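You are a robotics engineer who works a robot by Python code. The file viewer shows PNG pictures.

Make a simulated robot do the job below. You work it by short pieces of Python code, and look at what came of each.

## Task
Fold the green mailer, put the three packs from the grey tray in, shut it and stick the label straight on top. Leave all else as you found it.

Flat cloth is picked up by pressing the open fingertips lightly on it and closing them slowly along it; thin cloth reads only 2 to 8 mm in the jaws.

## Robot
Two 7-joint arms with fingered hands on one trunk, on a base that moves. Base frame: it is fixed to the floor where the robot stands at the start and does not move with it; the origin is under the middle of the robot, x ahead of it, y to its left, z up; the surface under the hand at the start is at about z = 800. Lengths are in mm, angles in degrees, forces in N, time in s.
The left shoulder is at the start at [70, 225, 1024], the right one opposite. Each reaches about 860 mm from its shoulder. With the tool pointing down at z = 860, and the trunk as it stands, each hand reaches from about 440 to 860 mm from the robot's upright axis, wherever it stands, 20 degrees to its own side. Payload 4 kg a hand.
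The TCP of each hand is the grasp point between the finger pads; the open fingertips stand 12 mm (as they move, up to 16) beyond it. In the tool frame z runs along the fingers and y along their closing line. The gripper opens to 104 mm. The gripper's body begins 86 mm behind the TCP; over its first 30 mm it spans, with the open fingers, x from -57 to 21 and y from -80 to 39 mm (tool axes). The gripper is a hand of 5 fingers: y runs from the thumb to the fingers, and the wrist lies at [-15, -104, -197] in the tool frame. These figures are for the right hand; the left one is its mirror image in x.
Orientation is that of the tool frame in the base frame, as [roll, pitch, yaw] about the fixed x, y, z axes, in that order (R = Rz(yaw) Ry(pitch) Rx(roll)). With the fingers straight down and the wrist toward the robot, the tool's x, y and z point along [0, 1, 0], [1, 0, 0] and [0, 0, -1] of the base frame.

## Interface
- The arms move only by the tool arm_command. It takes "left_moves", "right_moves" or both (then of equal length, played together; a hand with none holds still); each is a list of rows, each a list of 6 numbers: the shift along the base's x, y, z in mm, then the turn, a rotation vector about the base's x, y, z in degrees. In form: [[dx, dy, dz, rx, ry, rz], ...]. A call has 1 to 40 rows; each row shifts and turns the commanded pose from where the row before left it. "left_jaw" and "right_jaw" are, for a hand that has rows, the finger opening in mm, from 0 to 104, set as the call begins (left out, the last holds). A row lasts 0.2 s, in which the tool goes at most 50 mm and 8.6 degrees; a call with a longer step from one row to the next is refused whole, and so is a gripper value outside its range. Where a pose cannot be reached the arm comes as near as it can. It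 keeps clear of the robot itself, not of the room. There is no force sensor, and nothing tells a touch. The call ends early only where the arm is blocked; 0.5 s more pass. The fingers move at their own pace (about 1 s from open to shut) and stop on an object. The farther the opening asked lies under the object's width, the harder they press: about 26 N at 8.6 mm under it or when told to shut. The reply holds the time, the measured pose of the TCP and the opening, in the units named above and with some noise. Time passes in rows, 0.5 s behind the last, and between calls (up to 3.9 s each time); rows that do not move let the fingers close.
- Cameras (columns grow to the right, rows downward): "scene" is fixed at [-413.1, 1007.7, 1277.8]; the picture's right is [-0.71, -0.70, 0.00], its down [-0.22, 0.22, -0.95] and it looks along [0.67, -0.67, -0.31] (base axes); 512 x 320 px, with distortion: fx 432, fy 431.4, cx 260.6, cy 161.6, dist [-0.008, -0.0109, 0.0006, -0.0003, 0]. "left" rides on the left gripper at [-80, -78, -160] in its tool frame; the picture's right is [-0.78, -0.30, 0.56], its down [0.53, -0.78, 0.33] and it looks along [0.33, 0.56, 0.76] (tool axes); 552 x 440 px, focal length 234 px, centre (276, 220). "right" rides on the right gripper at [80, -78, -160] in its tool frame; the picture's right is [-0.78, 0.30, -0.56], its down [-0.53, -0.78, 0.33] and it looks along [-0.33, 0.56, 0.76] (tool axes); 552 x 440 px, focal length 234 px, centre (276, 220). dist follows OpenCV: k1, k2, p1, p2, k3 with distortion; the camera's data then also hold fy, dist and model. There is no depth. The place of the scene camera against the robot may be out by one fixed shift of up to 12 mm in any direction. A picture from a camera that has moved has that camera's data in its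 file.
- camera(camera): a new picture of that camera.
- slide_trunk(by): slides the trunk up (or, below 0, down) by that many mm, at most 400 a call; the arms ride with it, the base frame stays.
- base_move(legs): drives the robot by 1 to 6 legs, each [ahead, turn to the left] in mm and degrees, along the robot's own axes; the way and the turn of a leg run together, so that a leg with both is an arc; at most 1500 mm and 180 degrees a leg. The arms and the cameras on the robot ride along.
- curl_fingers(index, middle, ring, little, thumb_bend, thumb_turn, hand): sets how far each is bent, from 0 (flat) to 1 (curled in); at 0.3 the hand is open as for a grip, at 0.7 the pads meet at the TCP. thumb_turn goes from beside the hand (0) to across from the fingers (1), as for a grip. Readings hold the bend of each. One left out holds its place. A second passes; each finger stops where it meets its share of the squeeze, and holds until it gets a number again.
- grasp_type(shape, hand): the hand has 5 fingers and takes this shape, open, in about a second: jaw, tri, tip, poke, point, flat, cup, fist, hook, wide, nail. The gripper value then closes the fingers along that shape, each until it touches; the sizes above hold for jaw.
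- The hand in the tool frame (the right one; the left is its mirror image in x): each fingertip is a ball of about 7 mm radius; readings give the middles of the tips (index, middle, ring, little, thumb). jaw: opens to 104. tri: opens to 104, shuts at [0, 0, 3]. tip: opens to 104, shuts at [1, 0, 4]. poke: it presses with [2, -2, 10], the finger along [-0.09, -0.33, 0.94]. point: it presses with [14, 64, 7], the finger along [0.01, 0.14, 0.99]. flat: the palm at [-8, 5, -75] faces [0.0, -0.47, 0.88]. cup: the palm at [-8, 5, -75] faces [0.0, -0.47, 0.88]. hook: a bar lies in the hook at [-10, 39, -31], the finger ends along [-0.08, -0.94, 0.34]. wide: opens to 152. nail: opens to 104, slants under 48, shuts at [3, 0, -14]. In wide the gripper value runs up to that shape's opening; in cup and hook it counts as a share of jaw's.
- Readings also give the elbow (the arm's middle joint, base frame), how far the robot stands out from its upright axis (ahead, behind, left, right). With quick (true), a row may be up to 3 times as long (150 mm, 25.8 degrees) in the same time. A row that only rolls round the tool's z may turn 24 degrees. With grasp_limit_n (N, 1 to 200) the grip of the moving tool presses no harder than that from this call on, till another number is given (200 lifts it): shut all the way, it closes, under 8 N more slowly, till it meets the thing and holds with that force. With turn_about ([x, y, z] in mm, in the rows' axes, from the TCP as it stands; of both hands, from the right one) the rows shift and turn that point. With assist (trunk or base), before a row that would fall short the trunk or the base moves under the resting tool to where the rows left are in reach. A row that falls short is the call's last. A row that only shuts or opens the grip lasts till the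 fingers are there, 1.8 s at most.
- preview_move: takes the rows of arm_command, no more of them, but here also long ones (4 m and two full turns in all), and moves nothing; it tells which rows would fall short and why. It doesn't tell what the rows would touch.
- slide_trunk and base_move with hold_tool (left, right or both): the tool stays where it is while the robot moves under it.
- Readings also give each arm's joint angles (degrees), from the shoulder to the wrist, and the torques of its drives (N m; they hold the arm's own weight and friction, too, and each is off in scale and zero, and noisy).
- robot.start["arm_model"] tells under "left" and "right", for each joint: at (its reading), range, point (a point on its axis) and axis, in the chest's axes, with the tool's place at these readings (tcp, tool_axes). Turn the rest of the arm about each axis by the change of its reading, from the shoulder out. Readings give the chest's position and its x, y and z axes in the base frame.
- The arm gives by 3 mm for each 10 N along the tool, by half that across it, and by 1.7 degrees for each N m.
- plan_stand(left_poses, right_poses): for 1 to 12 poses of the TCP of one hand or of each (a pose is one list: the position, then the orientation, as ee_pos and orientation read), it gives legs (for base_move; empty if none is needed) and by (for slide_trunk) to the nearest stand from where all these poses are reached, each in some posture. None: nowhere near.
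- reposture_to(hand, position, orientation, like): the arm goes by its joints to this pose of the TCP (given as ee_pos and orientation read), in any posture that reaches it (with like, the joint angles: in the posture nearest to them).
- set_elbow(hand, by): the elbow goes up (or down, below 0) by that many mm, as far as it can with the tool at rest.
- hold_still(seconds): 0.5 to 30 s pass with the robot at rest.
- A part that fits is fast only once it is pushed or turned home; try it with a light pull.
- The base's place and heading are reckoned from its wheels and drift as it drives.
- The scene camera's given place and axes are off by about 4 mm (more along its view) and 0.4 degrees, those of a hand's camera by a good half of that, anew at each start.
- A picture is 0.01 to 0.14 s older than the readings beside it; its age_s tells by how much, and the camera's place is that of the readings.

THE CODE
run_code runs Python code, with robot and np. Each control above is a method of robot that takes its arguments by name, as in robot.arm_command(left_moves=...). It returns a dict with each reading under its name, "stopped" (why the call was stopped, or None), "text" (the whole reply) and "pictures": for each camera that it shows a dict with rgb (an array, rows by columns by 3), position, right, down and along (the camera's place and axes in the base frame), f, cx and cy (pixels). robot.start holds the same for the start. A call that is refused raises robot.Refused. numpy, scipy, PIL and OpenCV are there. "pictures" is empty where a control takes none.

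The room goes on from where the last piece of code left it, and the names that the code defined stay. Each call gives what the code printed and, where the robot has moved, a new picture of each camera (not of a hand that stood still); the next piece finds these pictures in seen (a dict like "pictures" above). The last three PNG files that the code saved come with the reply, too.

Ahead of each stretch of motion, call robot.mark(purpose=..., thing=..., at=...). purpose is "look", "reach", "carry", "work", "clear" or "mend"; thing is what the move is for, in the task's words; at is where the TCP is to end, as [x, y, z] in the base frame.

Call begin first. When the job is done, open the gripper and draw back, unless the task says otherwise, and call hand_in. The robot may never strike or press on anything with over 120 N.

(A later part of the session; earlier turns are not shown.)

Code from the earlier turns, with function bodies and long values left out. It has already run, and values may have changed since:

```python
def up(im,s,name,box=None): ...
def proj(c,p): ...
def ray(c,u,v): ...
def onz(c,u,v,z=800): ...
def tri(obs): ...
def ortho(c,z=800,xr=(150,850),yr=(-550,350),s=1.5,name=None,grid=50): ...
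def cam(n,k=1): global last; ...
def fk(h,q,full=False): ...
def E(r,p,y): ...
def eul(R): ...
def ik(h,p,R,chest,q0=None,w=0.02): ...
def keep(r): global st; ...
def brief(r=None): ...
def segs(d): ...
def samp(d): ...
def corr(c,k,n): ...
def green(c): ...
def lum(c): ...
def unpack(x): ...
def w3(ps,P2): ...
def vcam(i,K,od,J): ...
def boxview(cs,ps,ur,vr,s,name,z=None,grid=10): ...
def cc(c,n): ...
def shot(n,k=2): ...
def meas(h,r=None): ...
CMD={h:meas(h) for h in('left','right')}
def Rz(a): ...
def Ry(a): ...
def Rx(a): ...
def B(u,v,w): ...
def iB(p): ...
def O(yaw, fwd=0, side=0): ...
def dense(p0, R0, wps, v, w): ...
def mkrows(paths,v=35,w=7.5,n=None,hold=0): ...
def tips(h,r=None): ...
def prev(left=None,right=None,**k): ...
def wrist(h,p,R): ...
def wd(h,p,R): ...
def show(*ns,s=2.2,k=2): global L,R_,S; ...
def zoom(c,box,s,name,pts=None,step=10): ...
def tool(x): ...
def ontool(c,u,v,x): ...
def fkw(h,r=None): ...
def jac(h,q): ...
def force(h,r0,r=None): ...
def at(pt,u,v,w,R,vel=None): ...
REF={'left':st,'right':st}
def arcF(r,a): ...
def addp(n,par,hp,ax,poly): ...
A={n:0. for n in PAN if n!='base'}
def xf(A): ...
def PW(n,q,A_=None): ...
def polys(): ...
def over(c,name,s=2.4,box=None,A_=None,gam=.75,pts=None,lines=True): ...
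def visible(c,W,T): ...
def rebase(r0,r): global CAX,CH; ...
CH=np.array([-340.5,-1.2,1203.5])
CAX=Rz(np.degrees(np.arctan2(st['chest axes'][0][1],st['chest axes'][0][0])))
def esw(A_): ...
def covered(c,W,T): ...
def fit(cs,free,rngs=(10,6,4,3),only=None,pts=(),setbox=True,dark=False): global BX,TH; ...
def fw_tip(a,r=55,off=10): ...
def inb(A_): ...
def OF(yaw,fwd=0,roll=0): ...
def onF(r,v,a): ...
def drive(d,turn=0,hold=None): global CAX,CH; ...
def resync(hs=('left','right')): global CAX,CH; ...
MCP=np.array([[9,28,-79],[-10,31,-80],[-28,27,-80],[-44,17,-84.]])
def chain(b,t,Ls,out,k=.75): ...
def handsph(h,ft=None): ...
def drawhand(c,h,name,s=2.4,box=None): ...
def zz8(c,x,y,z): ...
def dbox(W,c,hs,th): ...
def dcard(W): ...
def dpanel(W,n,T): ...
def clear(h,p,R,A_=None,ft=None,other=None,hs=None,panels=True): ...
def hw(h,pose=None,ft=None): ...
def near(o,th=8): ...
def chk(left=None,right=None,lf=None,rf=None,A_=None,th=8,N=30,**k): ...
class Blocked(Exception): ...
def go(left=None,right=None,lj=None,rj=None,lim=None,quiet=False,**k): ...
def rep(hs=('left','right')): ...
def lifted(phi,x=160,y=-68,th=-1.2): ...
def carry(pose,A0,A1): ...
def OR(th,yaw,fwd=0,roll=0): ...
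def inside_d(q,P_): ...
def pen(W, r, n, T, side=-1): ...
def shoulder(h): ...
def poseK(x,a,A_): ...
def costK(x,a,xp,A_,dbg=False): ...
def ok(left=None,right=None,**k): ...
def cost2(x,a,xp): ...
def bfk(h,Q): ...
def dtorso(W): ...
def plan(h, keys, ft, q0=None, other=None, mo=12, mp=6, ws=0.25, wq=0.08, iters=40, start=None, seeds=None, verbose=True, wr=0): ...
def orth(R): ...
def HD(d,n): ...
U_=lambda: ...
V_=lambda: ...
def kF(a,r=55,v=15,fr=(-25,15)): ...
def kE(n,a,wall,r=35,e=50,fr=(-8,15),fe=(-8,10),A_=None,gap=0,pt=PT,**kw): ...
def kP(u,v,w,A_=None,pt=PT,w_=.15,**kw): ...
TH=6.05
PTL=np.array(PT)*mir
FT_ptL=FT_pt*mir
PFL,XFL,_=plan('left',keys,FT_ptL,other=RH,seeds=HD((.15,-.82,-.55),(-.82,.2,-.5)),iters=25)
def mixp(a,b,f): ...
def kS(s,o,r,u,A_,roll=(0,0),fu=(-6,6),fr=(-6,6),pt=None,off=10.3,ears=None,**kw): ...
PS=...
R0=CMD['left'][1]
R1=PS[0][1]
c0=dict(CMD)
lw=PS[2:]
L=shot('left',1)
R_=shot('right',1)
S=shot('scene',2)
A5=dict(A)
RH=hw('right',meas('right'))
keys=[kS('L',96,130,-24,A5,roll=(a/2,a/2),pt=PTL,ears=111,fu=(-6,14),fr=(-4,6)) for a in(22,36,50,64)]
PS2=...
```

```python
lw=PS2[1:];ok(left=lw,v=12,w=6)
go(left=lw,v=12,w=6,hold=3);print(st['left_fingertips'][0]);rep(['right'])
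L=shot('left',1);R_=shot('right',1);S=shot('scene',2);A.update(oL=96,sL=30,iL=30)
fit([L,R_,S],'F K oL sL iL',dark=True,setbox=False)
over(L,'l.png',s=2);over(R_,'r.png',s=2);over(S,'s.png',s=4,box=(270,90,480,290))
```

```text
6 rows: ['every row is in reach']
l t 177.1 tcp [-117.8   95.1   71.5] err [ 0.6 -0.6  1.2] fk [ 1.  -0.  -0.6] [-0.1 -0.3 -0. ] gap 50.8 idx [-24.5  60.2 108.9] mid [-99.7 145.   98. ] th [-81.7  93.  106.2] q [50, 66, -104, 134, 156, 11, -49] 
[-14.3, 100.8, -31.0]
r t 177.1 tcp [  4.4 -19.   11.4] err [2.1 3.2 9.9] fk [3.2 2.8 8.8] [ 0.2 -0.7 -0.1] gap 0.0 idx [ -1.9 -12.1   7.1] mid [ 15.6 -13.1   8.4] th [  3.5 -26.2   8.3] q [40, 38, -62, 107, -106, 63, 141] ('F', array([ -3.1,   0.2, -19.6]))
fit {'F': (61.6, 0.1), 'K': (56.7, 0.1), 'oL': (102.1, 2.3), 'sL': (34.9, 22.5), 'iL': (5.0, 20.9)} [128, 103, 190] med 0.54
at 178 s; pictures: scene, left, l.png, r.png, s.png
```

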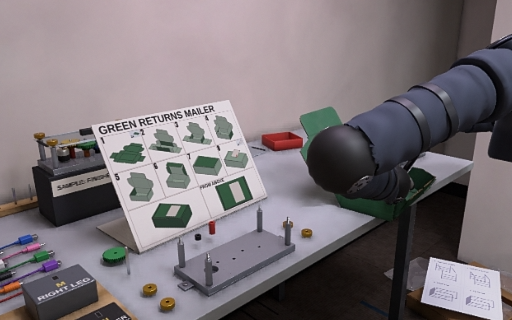

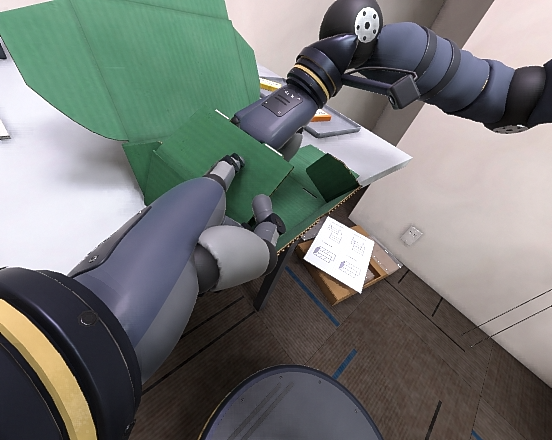

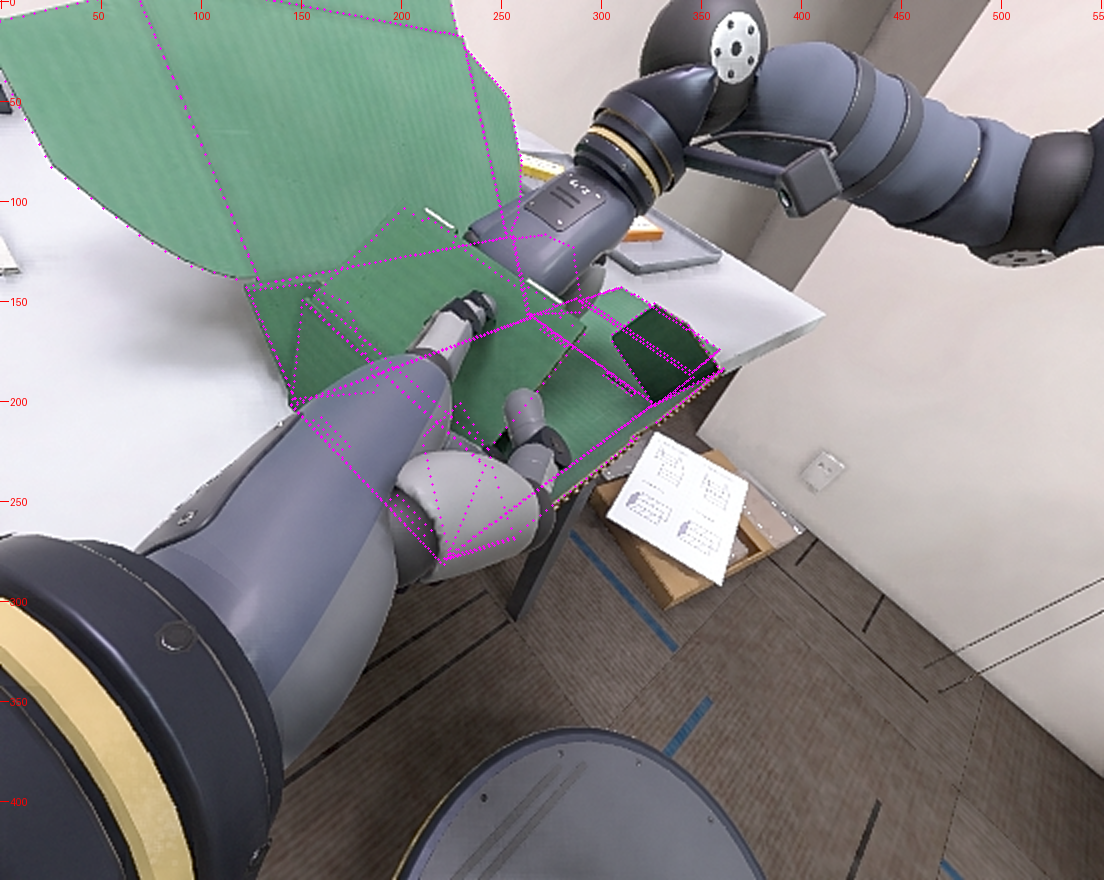

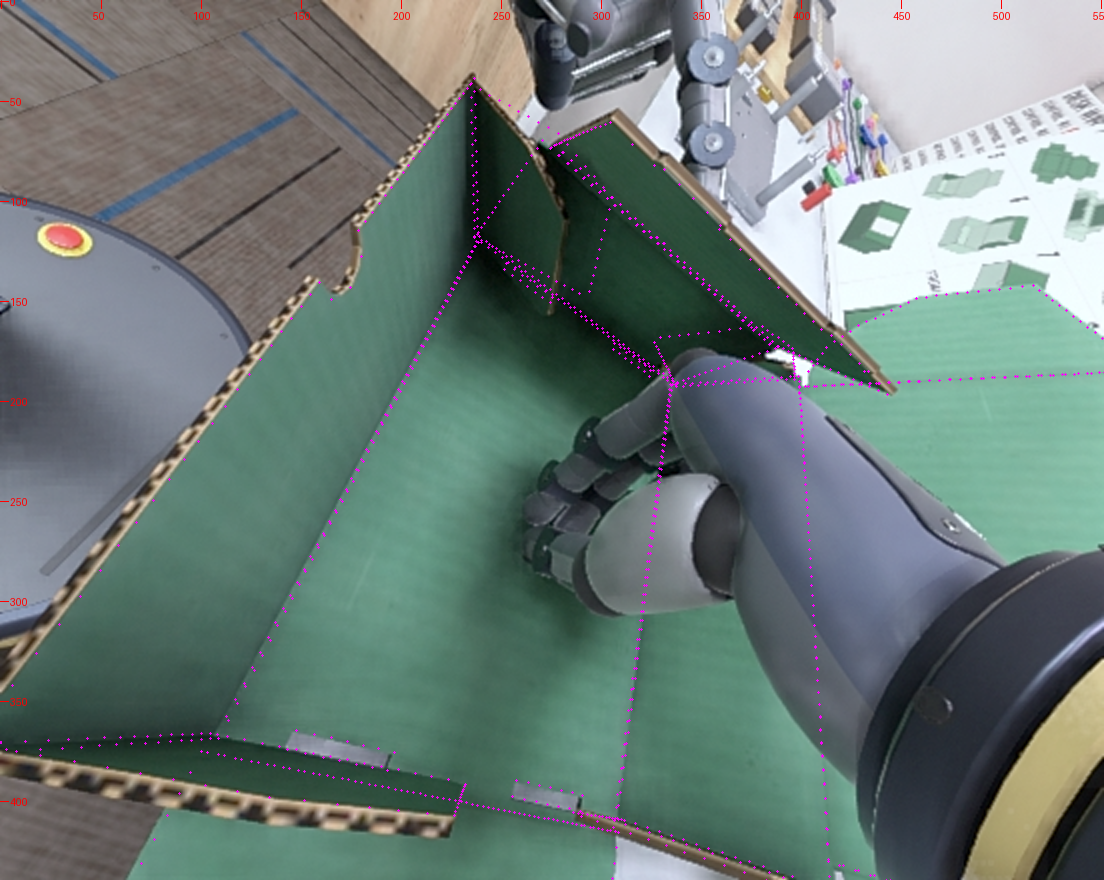

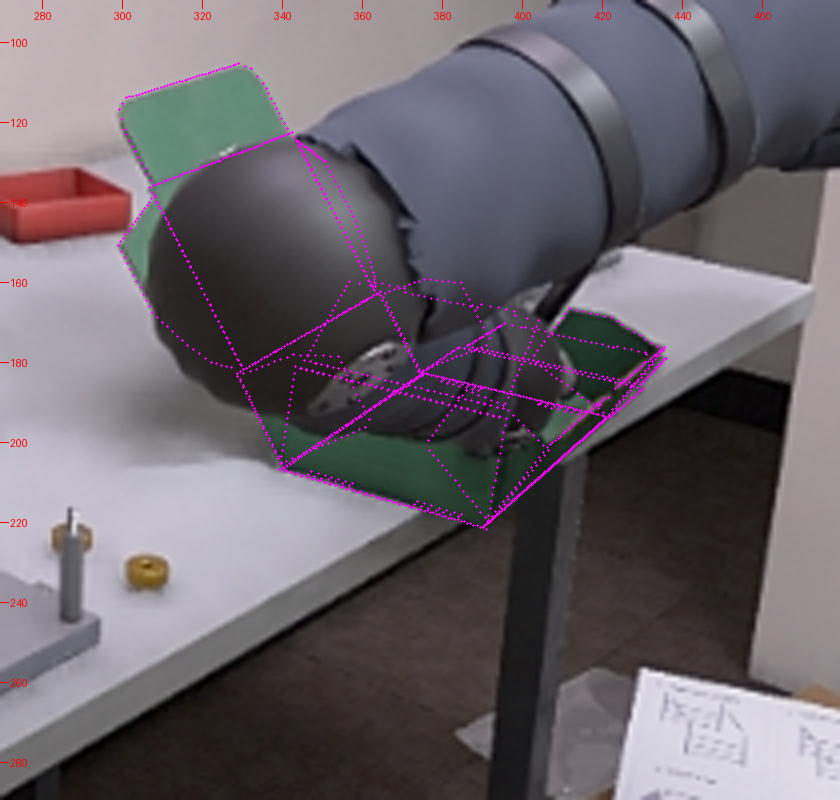

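```python
FT_fl=np.array([[11,96.4,-25.5],[-10.7,106.6,-18.4],[-32.1,97.1,-22.8],[-55,74.6,-36.8],[103,0,-68.]])
DS=np.array([0,.777,.629]);DN=np.array([0,-.629,.777])
def onf(i,s,ft=FT_fl):
    a,b=MCP[i],ft[i];return a+(b-a)*(s-a@DS)/((b-a)@DS)
print([ (onf(i,-8).round(1),(onf(i,-8)@DN).round(1)) for i in range(4)])
A6={**A,'oL':48,'sL':8,'iL':8,'eFL':90,'eKL':97,'F':62,'K':55.5,'eFR':95,'eKR':93}
RC=HD((.10,1,-.02),(-.04,0,-1));PLit=onf(3,-8);PIdx=onf(0,-8)
def corner(n,a,A_):return iB(PW(n,[(-1 if n[1]=='F' else 1)*138.5,(-1 if n[2]=='R' else 1)*151,-1.5],{**A_,n[1]:a}))
for a in(55.5,65,75,83,90):print(a,corner('eKR',a,A6).round(1),corner('eFR',a,A6).round(1))
def clampK(a,ov):
    c=corner('eKR',a,A6);return at(PLit,c[0]-1,c[1],c[2]+8.7-ov,RC)
for a,f in((55.5,62),(65,78),(75,91),(83,91),(90,91)):
    p,R=clampK(a,0);print(a,[iB(p+R@onf(i,-8)).round(1).tolist() for i in(0,3)],near(clear('right',p,R,{**A6,'K':a,'F':f},ft=FT_fl),14),ik('right',CAX.T@(p-CH),CAX.T@R,np.zeros(3),st['right_joint angles'])[:2])
def kF2(a,K,v=-80,r=50):
    u,w=fw_tip(a,r,8.8);e=Rz(TH)@np.array([-np.cos(np.radians(a)),0,np.sin(np.radians(a))])
    return dict(pt=PTL,p=B(u,v,w),A={**A6,'F':a,'K':K},touch={'F':-1},free=[(V_(),-5,15),(e,-4,4)],other=hw('right',clampK(K,0),FT_fl))
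keys=[kF2(55,55.5),kF2(62,55.5),kF2(78,65),kF2(93,75),kF2(93,90)]
PFP,XFP,_=plan('left',keys,FT_ptL,seeds=HD((.7,-.7,-.05),(-.6,-.6,-.5)),iters=25)
```

```text
[(array([  9.5,  43.7, -66.7]), np.float64(-79.3)), (array([-10.1,  45.1, -68.5]), np.float64(-81.6)), (array([-29. ,  43.5, -66.5]), np.float64(-79.1)), (array([-48.7,  41.5, -63.9]), np.float64(-75.8))]
55.5 [  76.  -108.3   77.4] [ -75.5 -106.9   77.4]
65 [  63.  -108.3   77. ] [ -62.5 -106.9   77. ]
75 [  49.6 -108.3   74.3] [ -49.1 -106.9   74.3]
83 [  39.3 -108.3   70.5] [ -38.8 -106.9   70.5]
90 [  30.8 -108.3   66. ] [ -30.3 -106.9   66. ]
55.5 [[17.3, -102.4, 92.0], [75.0, -108.3, 86.1]] {'eKR': (-2.5, 'lit1'), 'eFR': (10.7, 'th3')} (array([ 17.47571776,  36.15053131, -27.24462562,  83.02745646, -64.59063196,  73.43527002,  91.77143204]), np.float64(0.015574641878003004))
65 [[4.3, -102.5, 91.6], [62.0, -108.3, 85.7]] {'F': (10.3, 'th3'), 'eKR': (-2.3, 'lit1'), 'eFR': (10.3, 'th3')} (array([ 15.09901581,  37.37754045, -26.59624399,  85.75009663, -64.31518679,  72.55847903,  91.87703532]), np.float64(0.015444765472187887))
75 [[-9.1, -102.5, 88.9], [48.6, -108.3, 83.0]] {'eKR': (-2.2, 'lit1')} (array([ 12.58584182,  38.42167547, -25.92651968,  88.04324358, -64.10277294,  71.75287964,  91.52937911]), np.float64(0.015528304957756206))
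83 [[-19.4, -102.5, 85.1], [38.3, -108.3, 79.2]] {'eKR': (-2.2, 'lit1'), 'eFR': (12.5, 'idx1')} (array([ 10.6261993 ,  39.04988493, -25.43115225,  89.41983325, -63.99321254,  71.21384395,  90.93204829]), np.float64(0.015713791946452824))
90 [[-27.8, -102.5, 80.6], [29.8, -108.3, 74.7]] {'eKR': (-2.2, 'lit1'), 'eFR': (6.1, 'idx1')} (array([  9.04740404,  39.52759867, -25.18810498,  90.27173691, -63.8263522 ,  70.7341182 ,  90.14772336]), np.float64(0.020396197371872957))
cost 0.0
0 pt [-107.  -81.   34.] e 0.0 dir [ 0.55 -0.83 -0.06] palm [-0.73 -0.44 -0.53] q [29, 30, -109, 110, 106, 38, -17] {'torso': (8.0, 'cam'), 'F': (0.0, 'idx3')}
1 pt [-103.  -80.   38.] e 0.0 dir [ 0.55 -0.83 -0.06] palm [-0.72 -0.44 -0.53] q [30, 31, -108, 110, 107, 38, -18] {'F': (-0.0, 'idx3')}
2 pt [-90. -80.  45.] e 0.0 dir [ 0.55 -0.83 -0.05] palm [-0.72 -0.44 -0.53] q [31, 31, -108, 111, 108, 37, -18] {'F': (-0.1, 'idx3')}
3 pt [-78. -80.  48.] e 0.0 dir [ 0.55 -0.83 -0.05] palm [-0.72 -0.45 -0.53] q [32, 31, -107, 111, 109, 36, -17] {'F': (-0.2, 'idx3')}
4 pt [-78. -80.  49.] e 0.0 dir [ 0.55 -0.83 -0.05] palm [-0.72 -0.45 -0.53] q [32, 31, -107, 111, 109, 36, -17] {'F': (-0.2, 'idx3')}
at 178 s; pictures: none, as the robot has not moved
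```

```python
def RCk(a):return HD((.08,1,-.02),(np.interp(a,[55,75,90],[-.02,.02,.055]),0,-1))
PLit=onf(3,-5);PIdx=onf(0,-9)
def clampK(a,ov,du=0,A_=None):
    c=corner('eKR',a,A_ or A6);d=np.array([c[0]-71.5,c[2]+1.5]);d/=np.linalg.norm(d)
    return at(PLit,c[0]+du-ov*d[0]*.5,c[1],c[2]+9.5-ov,RCk(a))
R0=CMD['left'][1];R1=PFP[0][1]
lw=[PS2[1]+(20,),at(PTL,-28,100,130,R0,24),at(PTL,-36,145,126,R0,26),at(PTL,-62,185,116,R0,30),at(PTL,-120,195,105,R1),at(PTL,-150,90,75,R1),at(PTL,-140,-40,45,R1)]
pc,Rc=clampK(55.5,0)
rw=[(CMD['right'][0]+[0,0,1],CMD['right'][1],.17),(B(2,-25,70),O(175,5),30),(pc+[0,0,105],Rc)]
c0=dict(CMD);CMD['left']=lw[3][:2];CMD['right']=rw[0][:2];chk(left=lw[4:],right=rw[1:],A_=A6,th=14,lf=FT_ptL);CMD.update(c0)
print(near(clear('right',pc+[0,0,105],Rc,A6,ft=FT_fl),25),iB(rw[-1][0]))
ok(left=lw,right=rw)
r=prev(left=lw+PFP,right=rw)
```

```text
chk left {'iL': (-7.2, 'idx3', 0.0)}
 chk right {'table': (-6.5, 'idx3', 0.0), 'base': (-8.6, 'idx3', 0.0)}
{} [  25.86901331 -100.80014669  117.00275366]
16 rows: ['every row is in reach']
19 rows: ['every row is in reach']
at 178 s; pictures: scene
```

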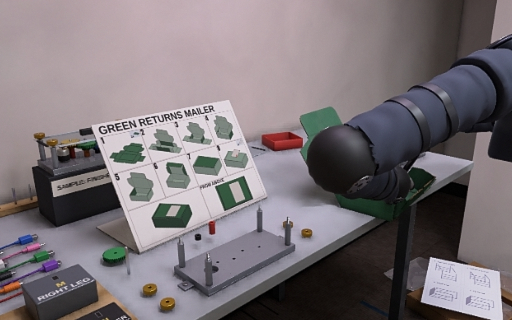

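```python
robot.mark(purpose='reach',thing='right ears and front wall of the green mailer',at=clampK(55.5,0)[0].round().tolist())
REF.clear();go(left=lw,right=rw)
keep(robot.curl_fingers(index=0,middle=0,ring=0,little=0,thumb_bend=.15,thumb_turn=0,hand='right'));print(st['right_fingertips'],st['right_bend'])
A.update(A6)
L=shot('left',1);R_=shot('right',1);S=shot('scene',2)
fit([L,R_,S],'x y th F K oL sL',dark=True,setbox=False)
over(L,'l.png',s=2);over(R_,'r.png',s=2);over(S,'s.png',s=4,box=(270,90,480,290))
```

```text
l t 182.6 tcp [-223.   -22.1   -4.2] err [ 2.8  0.2 -1.1] fk [ 2.6  1.3 -2.5] [-0.1  0.1 -0.3] gap 47.2 idx [-136.9  -41.2   45.2] mid [-212.1   34.    11.4] th [-191.8  -12.7   33.8] q [-22, 31, -52, 116, 108, -4, -50] 
r t 182.6 tcp [  26.6 -100.1  118.2] err [0.6 0.8 1.2] fk [-0.4  2.2 -0.7] [ 0.2 -0.4 -0.4] gap 0.8 idx [ 21.7 -91.8 119.6] mid [ 37.8 -93.7 119.8] th [  25.9 -104.7  111. ] q [27, 49, -35, 97, -54, 66, 101] 
[[8.3, 49.9, 5.1], [-10.8, 58.5, 8.3], [-28.8, 60.1, 1.5], [-46.8, 57.6, -18.6], [42.7, -72.6, -10.2]] [0.34, 0.3, 0.29, 0.31, 0.18, 0.72]
fit {'x': (137.0, 0.1), 'y': (-43.1, 0.2), 'th': (6.2, 0.1), 'F': (63.1, 0.2), 'K': (55.6, 0.1), 'oL': (53.9, 1.4), 'sL': (5.9, 4.2)} [163, 192, 294] med 0.5
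at 184 s; pictures: scene, right, left, l.png, r.png, s.png
```

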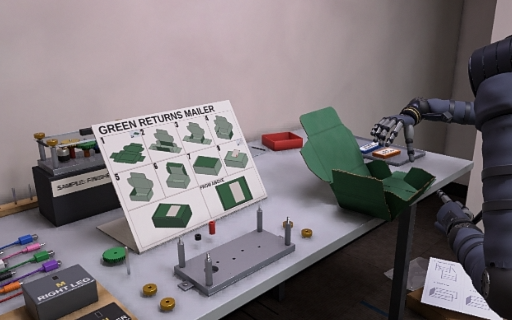

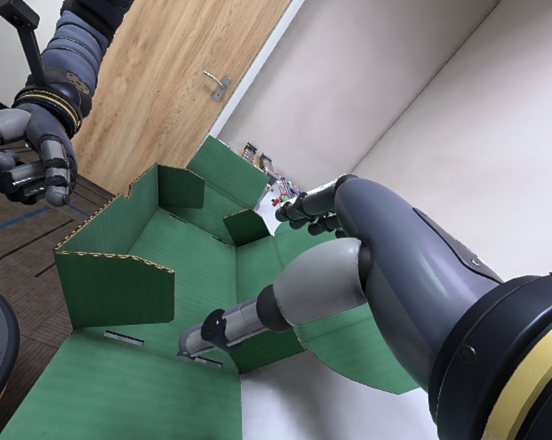

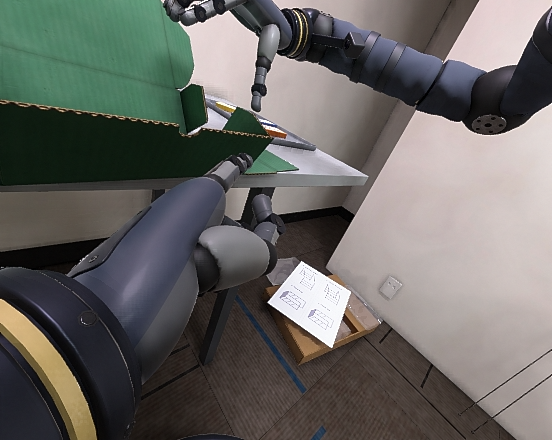

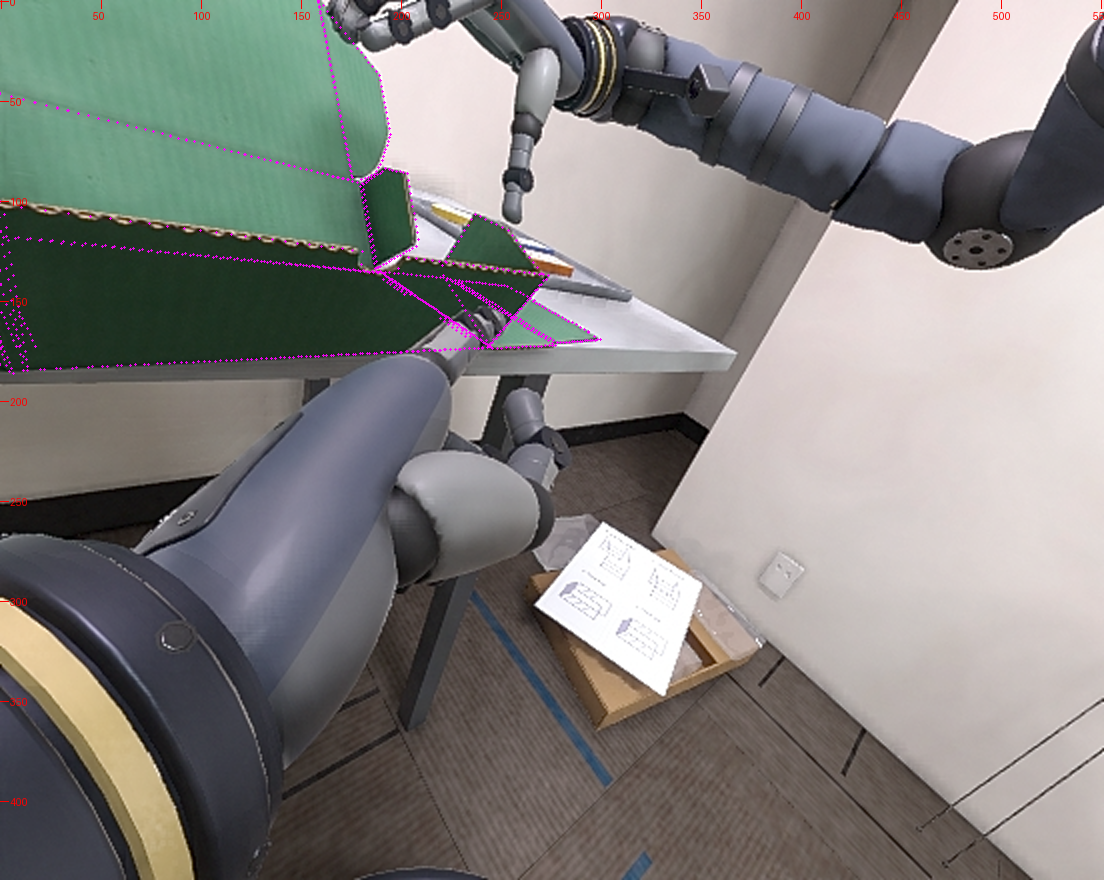

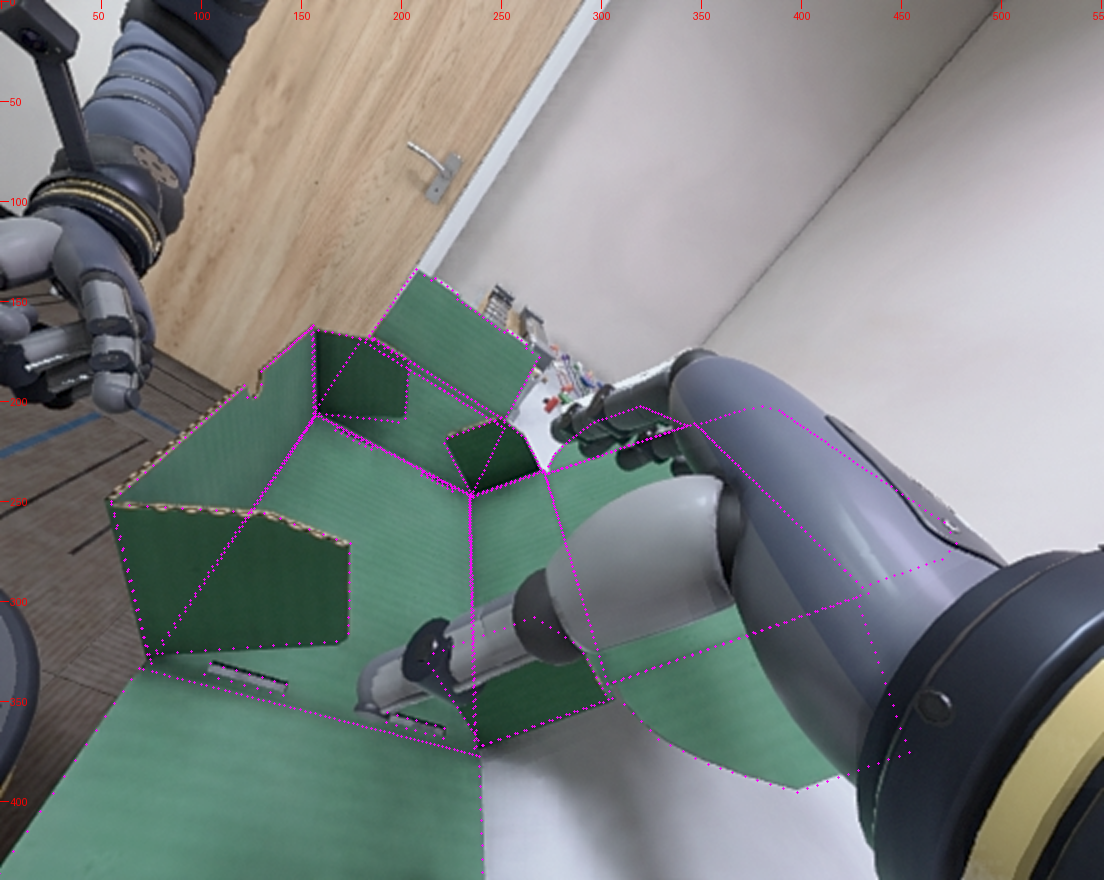

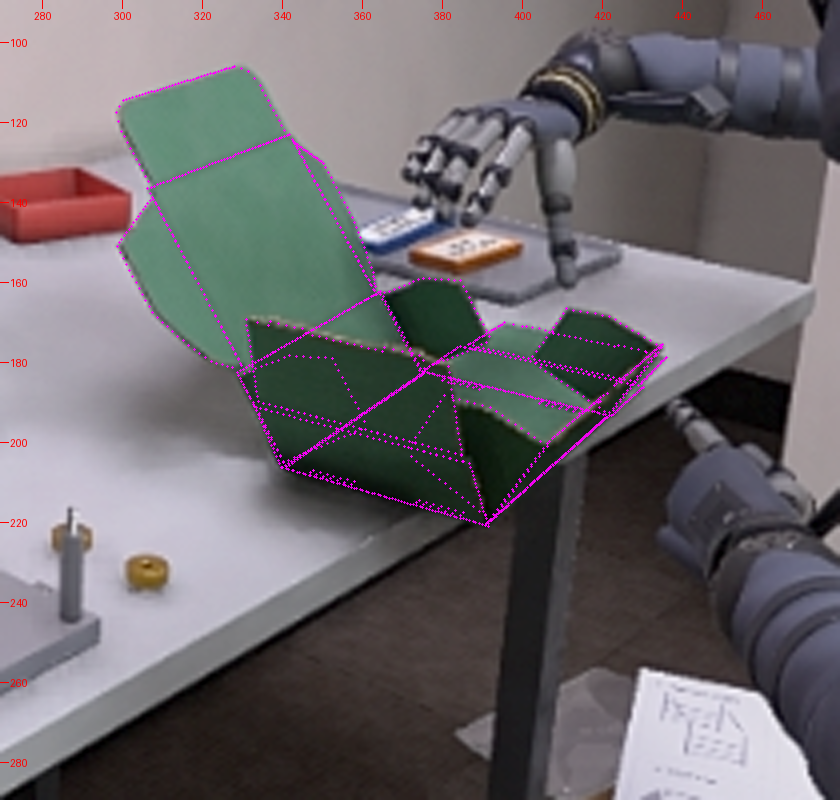

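```python
L=shot('left',2);R_=shot('right',2)
for cs in([L],[R_]):
    A0=dict(A);fit(cs,'x y th F K eFR eKR',dark=True,setbox=False);A.update(A0)
fit([L,R_],'x y th F K eFR eKR eFL eKL oL sL',dark=True)
over(L,'l.png',s=2);over(R_,'r.png',s=2)
```

```text
fit {'x': (135.9, 0.3), 'y': (-39.2, 0.7), 'th': (6.0, 0.2), 'F': (61.7, 0.4), 'K': (56.0, 0.3), 'eFR': (93.5, 0.9), 'eKR': (94.5, 0.7)} [160] med 0.32
fit {'x': (137.4, 0.2), 'y': (-43.4, 0.2), 'th': (5.8, 0.1), 'F': (63.2, 0.2), 'K': (57.5, 0.3), 'eFR': (132.0, 12.8), 'eKR': (149.6, 18.1)} [193] med 0.52
fit {'x': (136.9, 0.2), 'y': (-43.3, 0.2), 'th': (6.2, 0.1), 'F': (63.2, 0.2), 'K': (55.4, 0.2), 'eFR': (96.3, 0.8), 'eKR': (97.4, 0.5), 'eFL': (89.9, 4.8), 'eKL': (98.5, 2.4), 'oL': (53.1, 2.7), 'sL': (8.5, 8.1)} [159, 191] med 0.52
at 184 s; pictures: l.png, r.png
```

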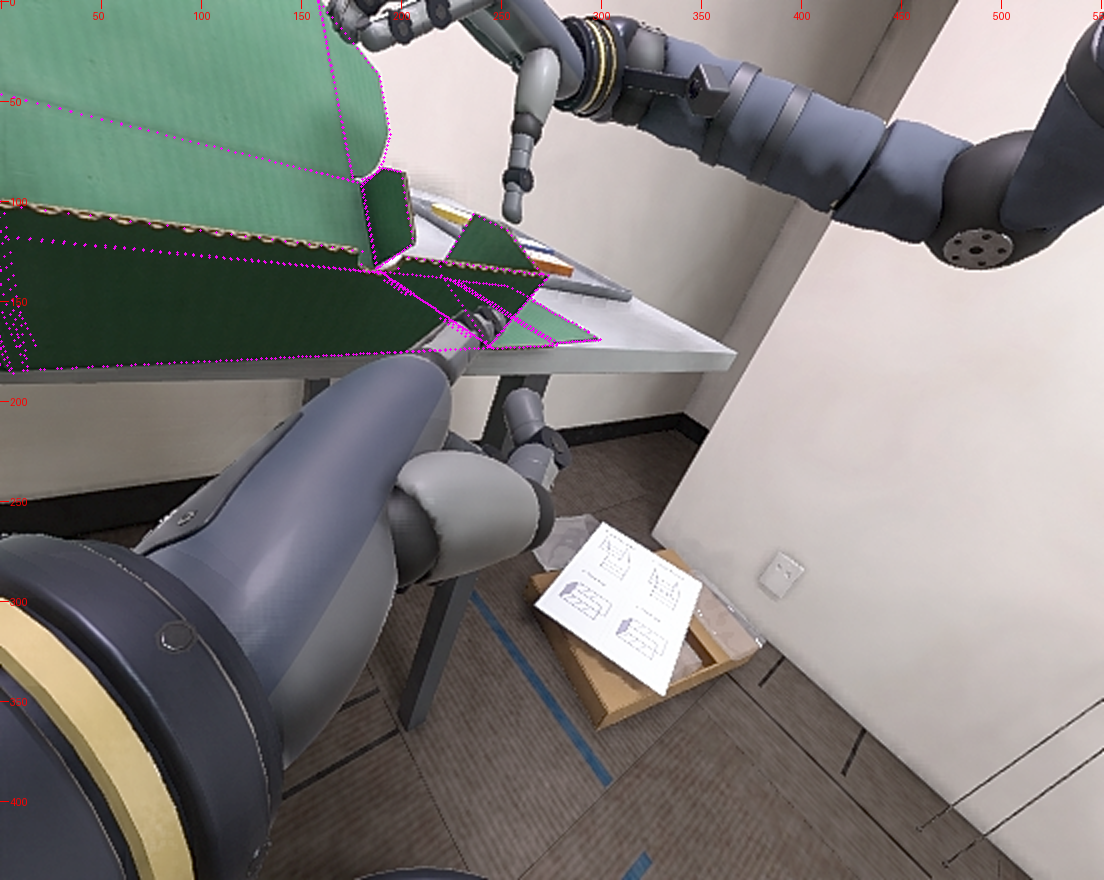

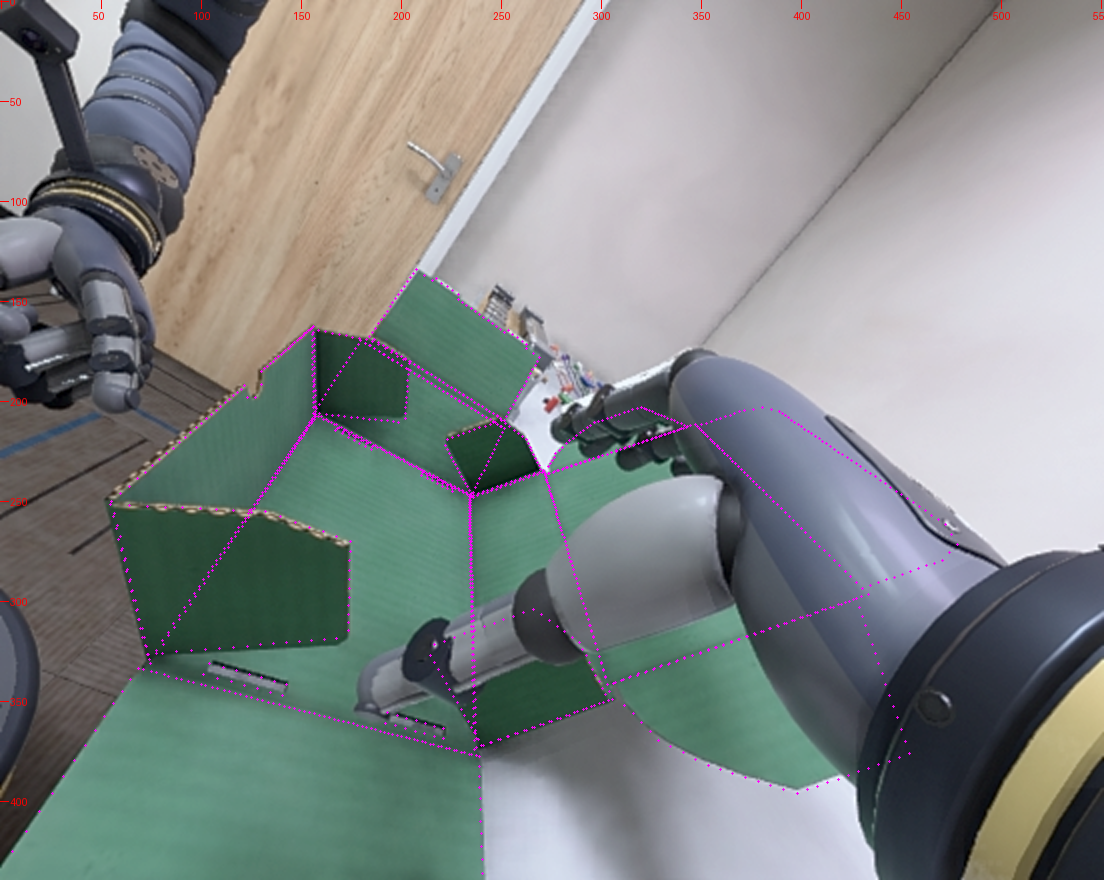

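```python
A6=dict(A)
keys=[kF2(55,55.5),kF2(62,55.5),kF2(78,65),kF2(93,75),kF2(93,90)]
PFP,XFP,_=plan('left',keys,FT_ptL,seeds=CMD['left'][1],iters=10,verbose=False)
pc,Rc=clampK(55.5,0,du=1)
rw=[(pc+[0,0,85],Rc,5),(pc+[0,0,16],Rc,9)];lw=[PFP[0]]
ok(left=lw,right=rw);go(left=lw,right=rw);print(st['right_fingertips'],st['right_bend'])
L=shot('left',1);R_=shot('right',1);S=shot('scene',2)
fit([L,R_],'x y th F K eFR eKR',dark=True,setbox=False)
over(L,'l.png',s=2);over(R_,'r.png',s=2);over(S,'s.png',s=4,box=(270,90,480,290),lines=False)
```

```text
12 rows: ['every row is in reach']
l t 187.5 tcp [-191.7  -60.2  -12. ] err [2.  1.1 0.4] fk [ 1.   0.9 -0.9] [-0.2 -0.1  0.1] gap 47.2 idx [-105.3  -79.8   36.9] mid [-180.6   -4.2    4. ] th [-160.3  -51.1   25.9] q [-5, 29, -67, 110, 118, 7, -51] 
r t 187.5 tcp [ 25.8 -97.   27.2] err [-1.   0.6 -0.7] fk [-0.6  1.5 -1.7] [ 0.1 -0.4 -0.5] gap 162.1 idx [ 21.4 -35.4 101.8] mid [ 44.3 -27.3 108.1] th [ -89.1 -171.9   72.5] q [23, 43, -38, 85, -55, 68, 88] 
[[10.7, 93.9, -21.3], [-11.3, 105.9, -20.3], [-31.9, 97.5, -23.1], [-52.9, 75.7, -35.6], [108.4, -39.8, -86.7]] [0.01, 0.0, 0.0, 0.0, 0.14, 0.05]
fit {'x': (135.1, 0.1), 'y': (-42.8, 0.2), 'th': (6.1, 0.1), 'F': (63.2, 0.3), 'K': (56.3, 0.1), 'eFR': (96.6, 0.7), 'eKR': (97.3, 0.5)} [122, 220] med 0.55
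at 188 s; pictures: scene, right, left, l.png, r.png, s.png
```

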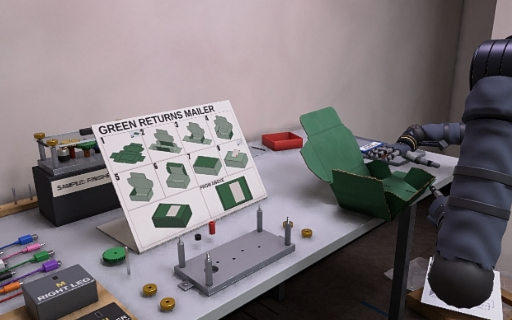

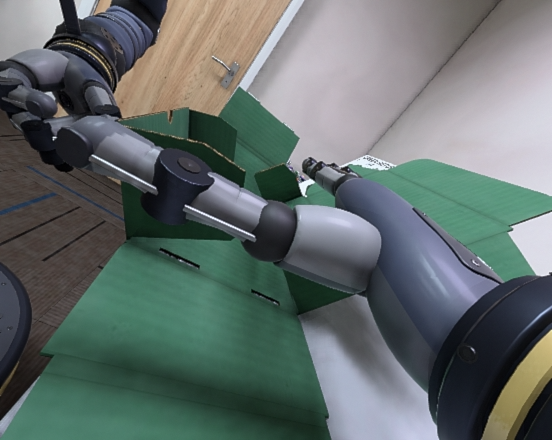

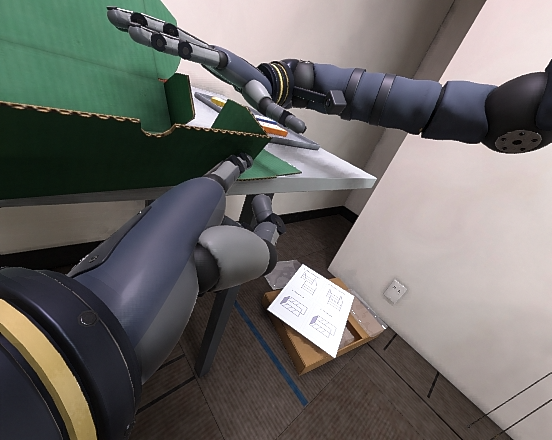

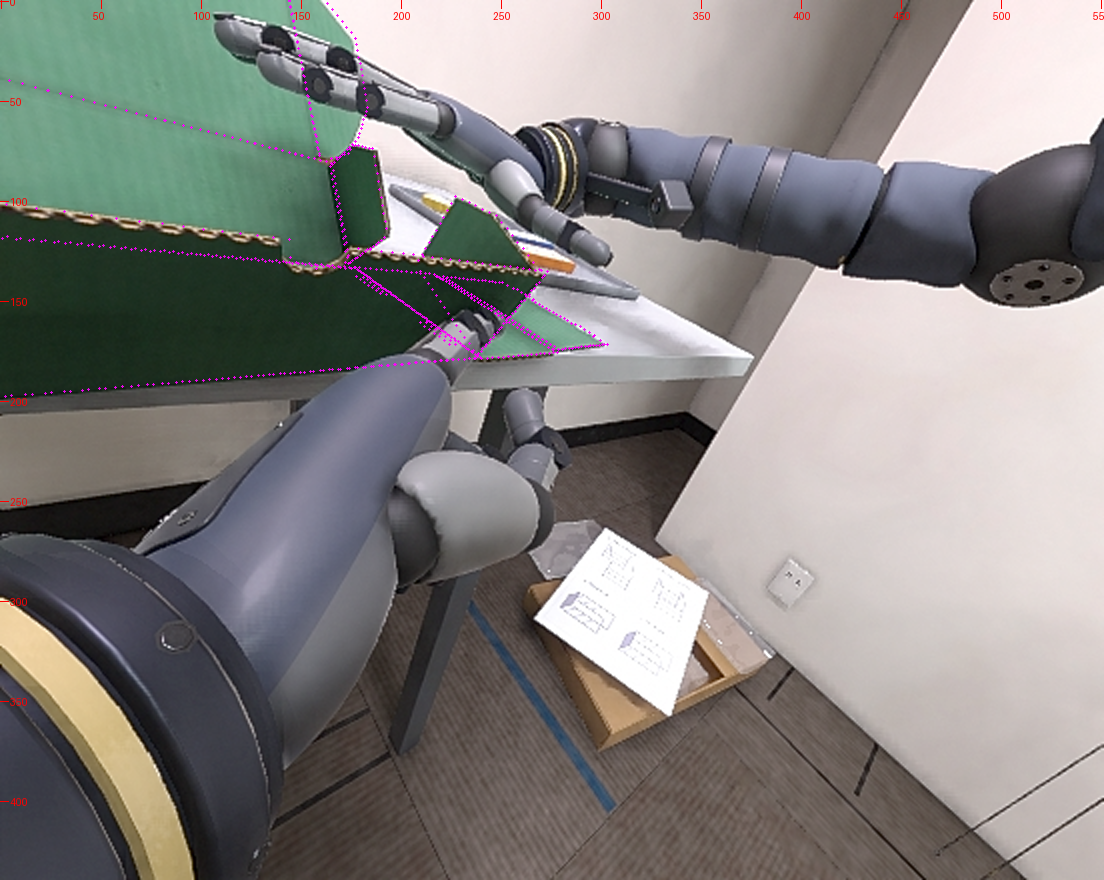

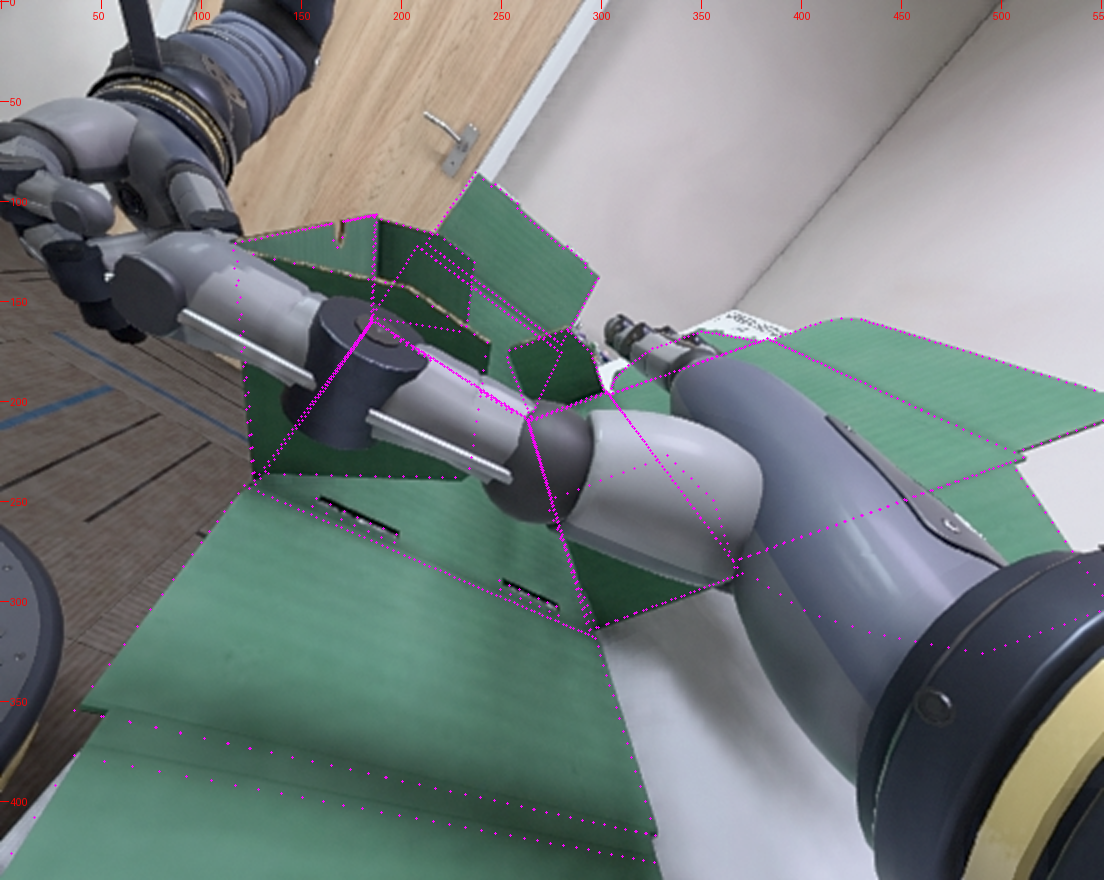

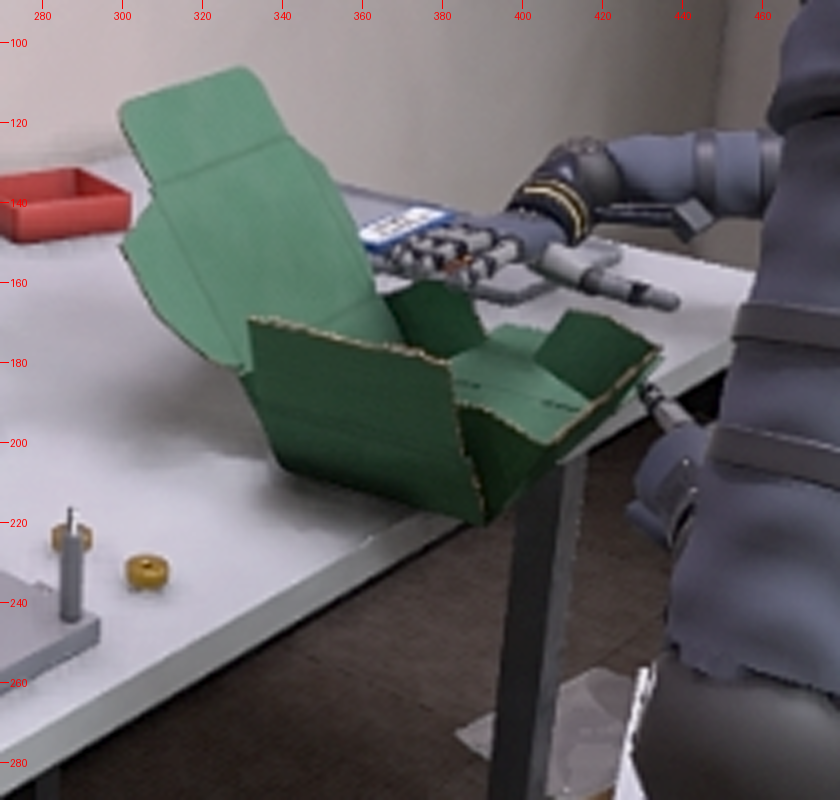

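```python
BX=np.array([136.0,-43,803.5]);TH=6.1;A.update(x=136.0,y=-43,th=6.1);A6=dict(A)
REF['right']=st;REF['left']=st
rw=[clampK(55.5,6,du=1)+(7.4,),clampK(62,6.5,du=1)+(4.4,),clampK(68,7,du=1)+(4.2,),clampK(74,7,du=1)+(4.2,)]
l0=CMD['left'];lw=[(l0[0]+[0,0,1],l0[1],1/3),PFP[2]+(7,),PFP[3]+(6,),(PFP[3][0]+3*U_(),PFP[3][1],3)]
ok(left=lw,right=rw)
robot.mark(purpose='work',thing='front and back walls of the green mailer (hold upright)',at=clampK(90,8)[0].round().tolist())
go(left=lw,right=rw,hold=2);print(st['right_fingertips'],st['right_bend'],st['left_fingertips'][0])
L=shot('left',1);R_=shot('right',1);S=shot('scene',2);A.update(F=88,K=73)
fit([L,R_],'x y th F K',dark=True,setbox=False)
over(L,'l.png',s=2);over(R_,'r.png',s=2);over(S,'s.png',s=4,box=(270,90,480,290))
```

```text
9 rows: ['every row is in reach']
l t 190.2 tcp [-158.5  -61.3   -1.4] err [ 0.7  1.2 -0.6] fk [ 1.7  1.2 -1.2] [ 0.1  0.  -0.1] gap 46.9 idx [-73.6 -80.1  47.5] mid [-148.1   -5.    13.9] th [-127.6  -51.5   36.8] q [1, 30, -68, 110, 121, 8, -49] ('F', array([1. , 0.6, 0.7]))
r t 190.2 tcp [  4.5 -96.7  -0.6] err [-1.   1.2 -1. ] fk [-0.5  1.6 -1.4] [ 0.   0.2 -0.3] gap 162.0 idx [ -2.8 -35.7  77.4] mid [ 20.7 -26.8  80.6] th [-111.3 -171.8   41.8] q [18, 43, -38, 85, -55, 66, 83] ('F', array([-0.5,  0.8, -0.7]))
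[[11.4, 95.5, -24.7], [-11.3, 105.9, -20.3], [-31.9, 97.5, -23.1], [-52.9, 75.3, -36.7], [108.4, -39.8, -86.7]] [0.0, 0.0, 0.0, 0.0, 0.14, 0.05] [-11.8, 96.1, -24.0]
fit {'x': (152.8, 0.1), 'y': (-39.6, 0.4), 'th': (7.8, 0.1), 'F': (77.4, 0.4), 'K': (77.8, 0.1)} [107, 173] med 0.47
at 190 s; pictures: scene, right, left, l.png, r.png, s.png
```

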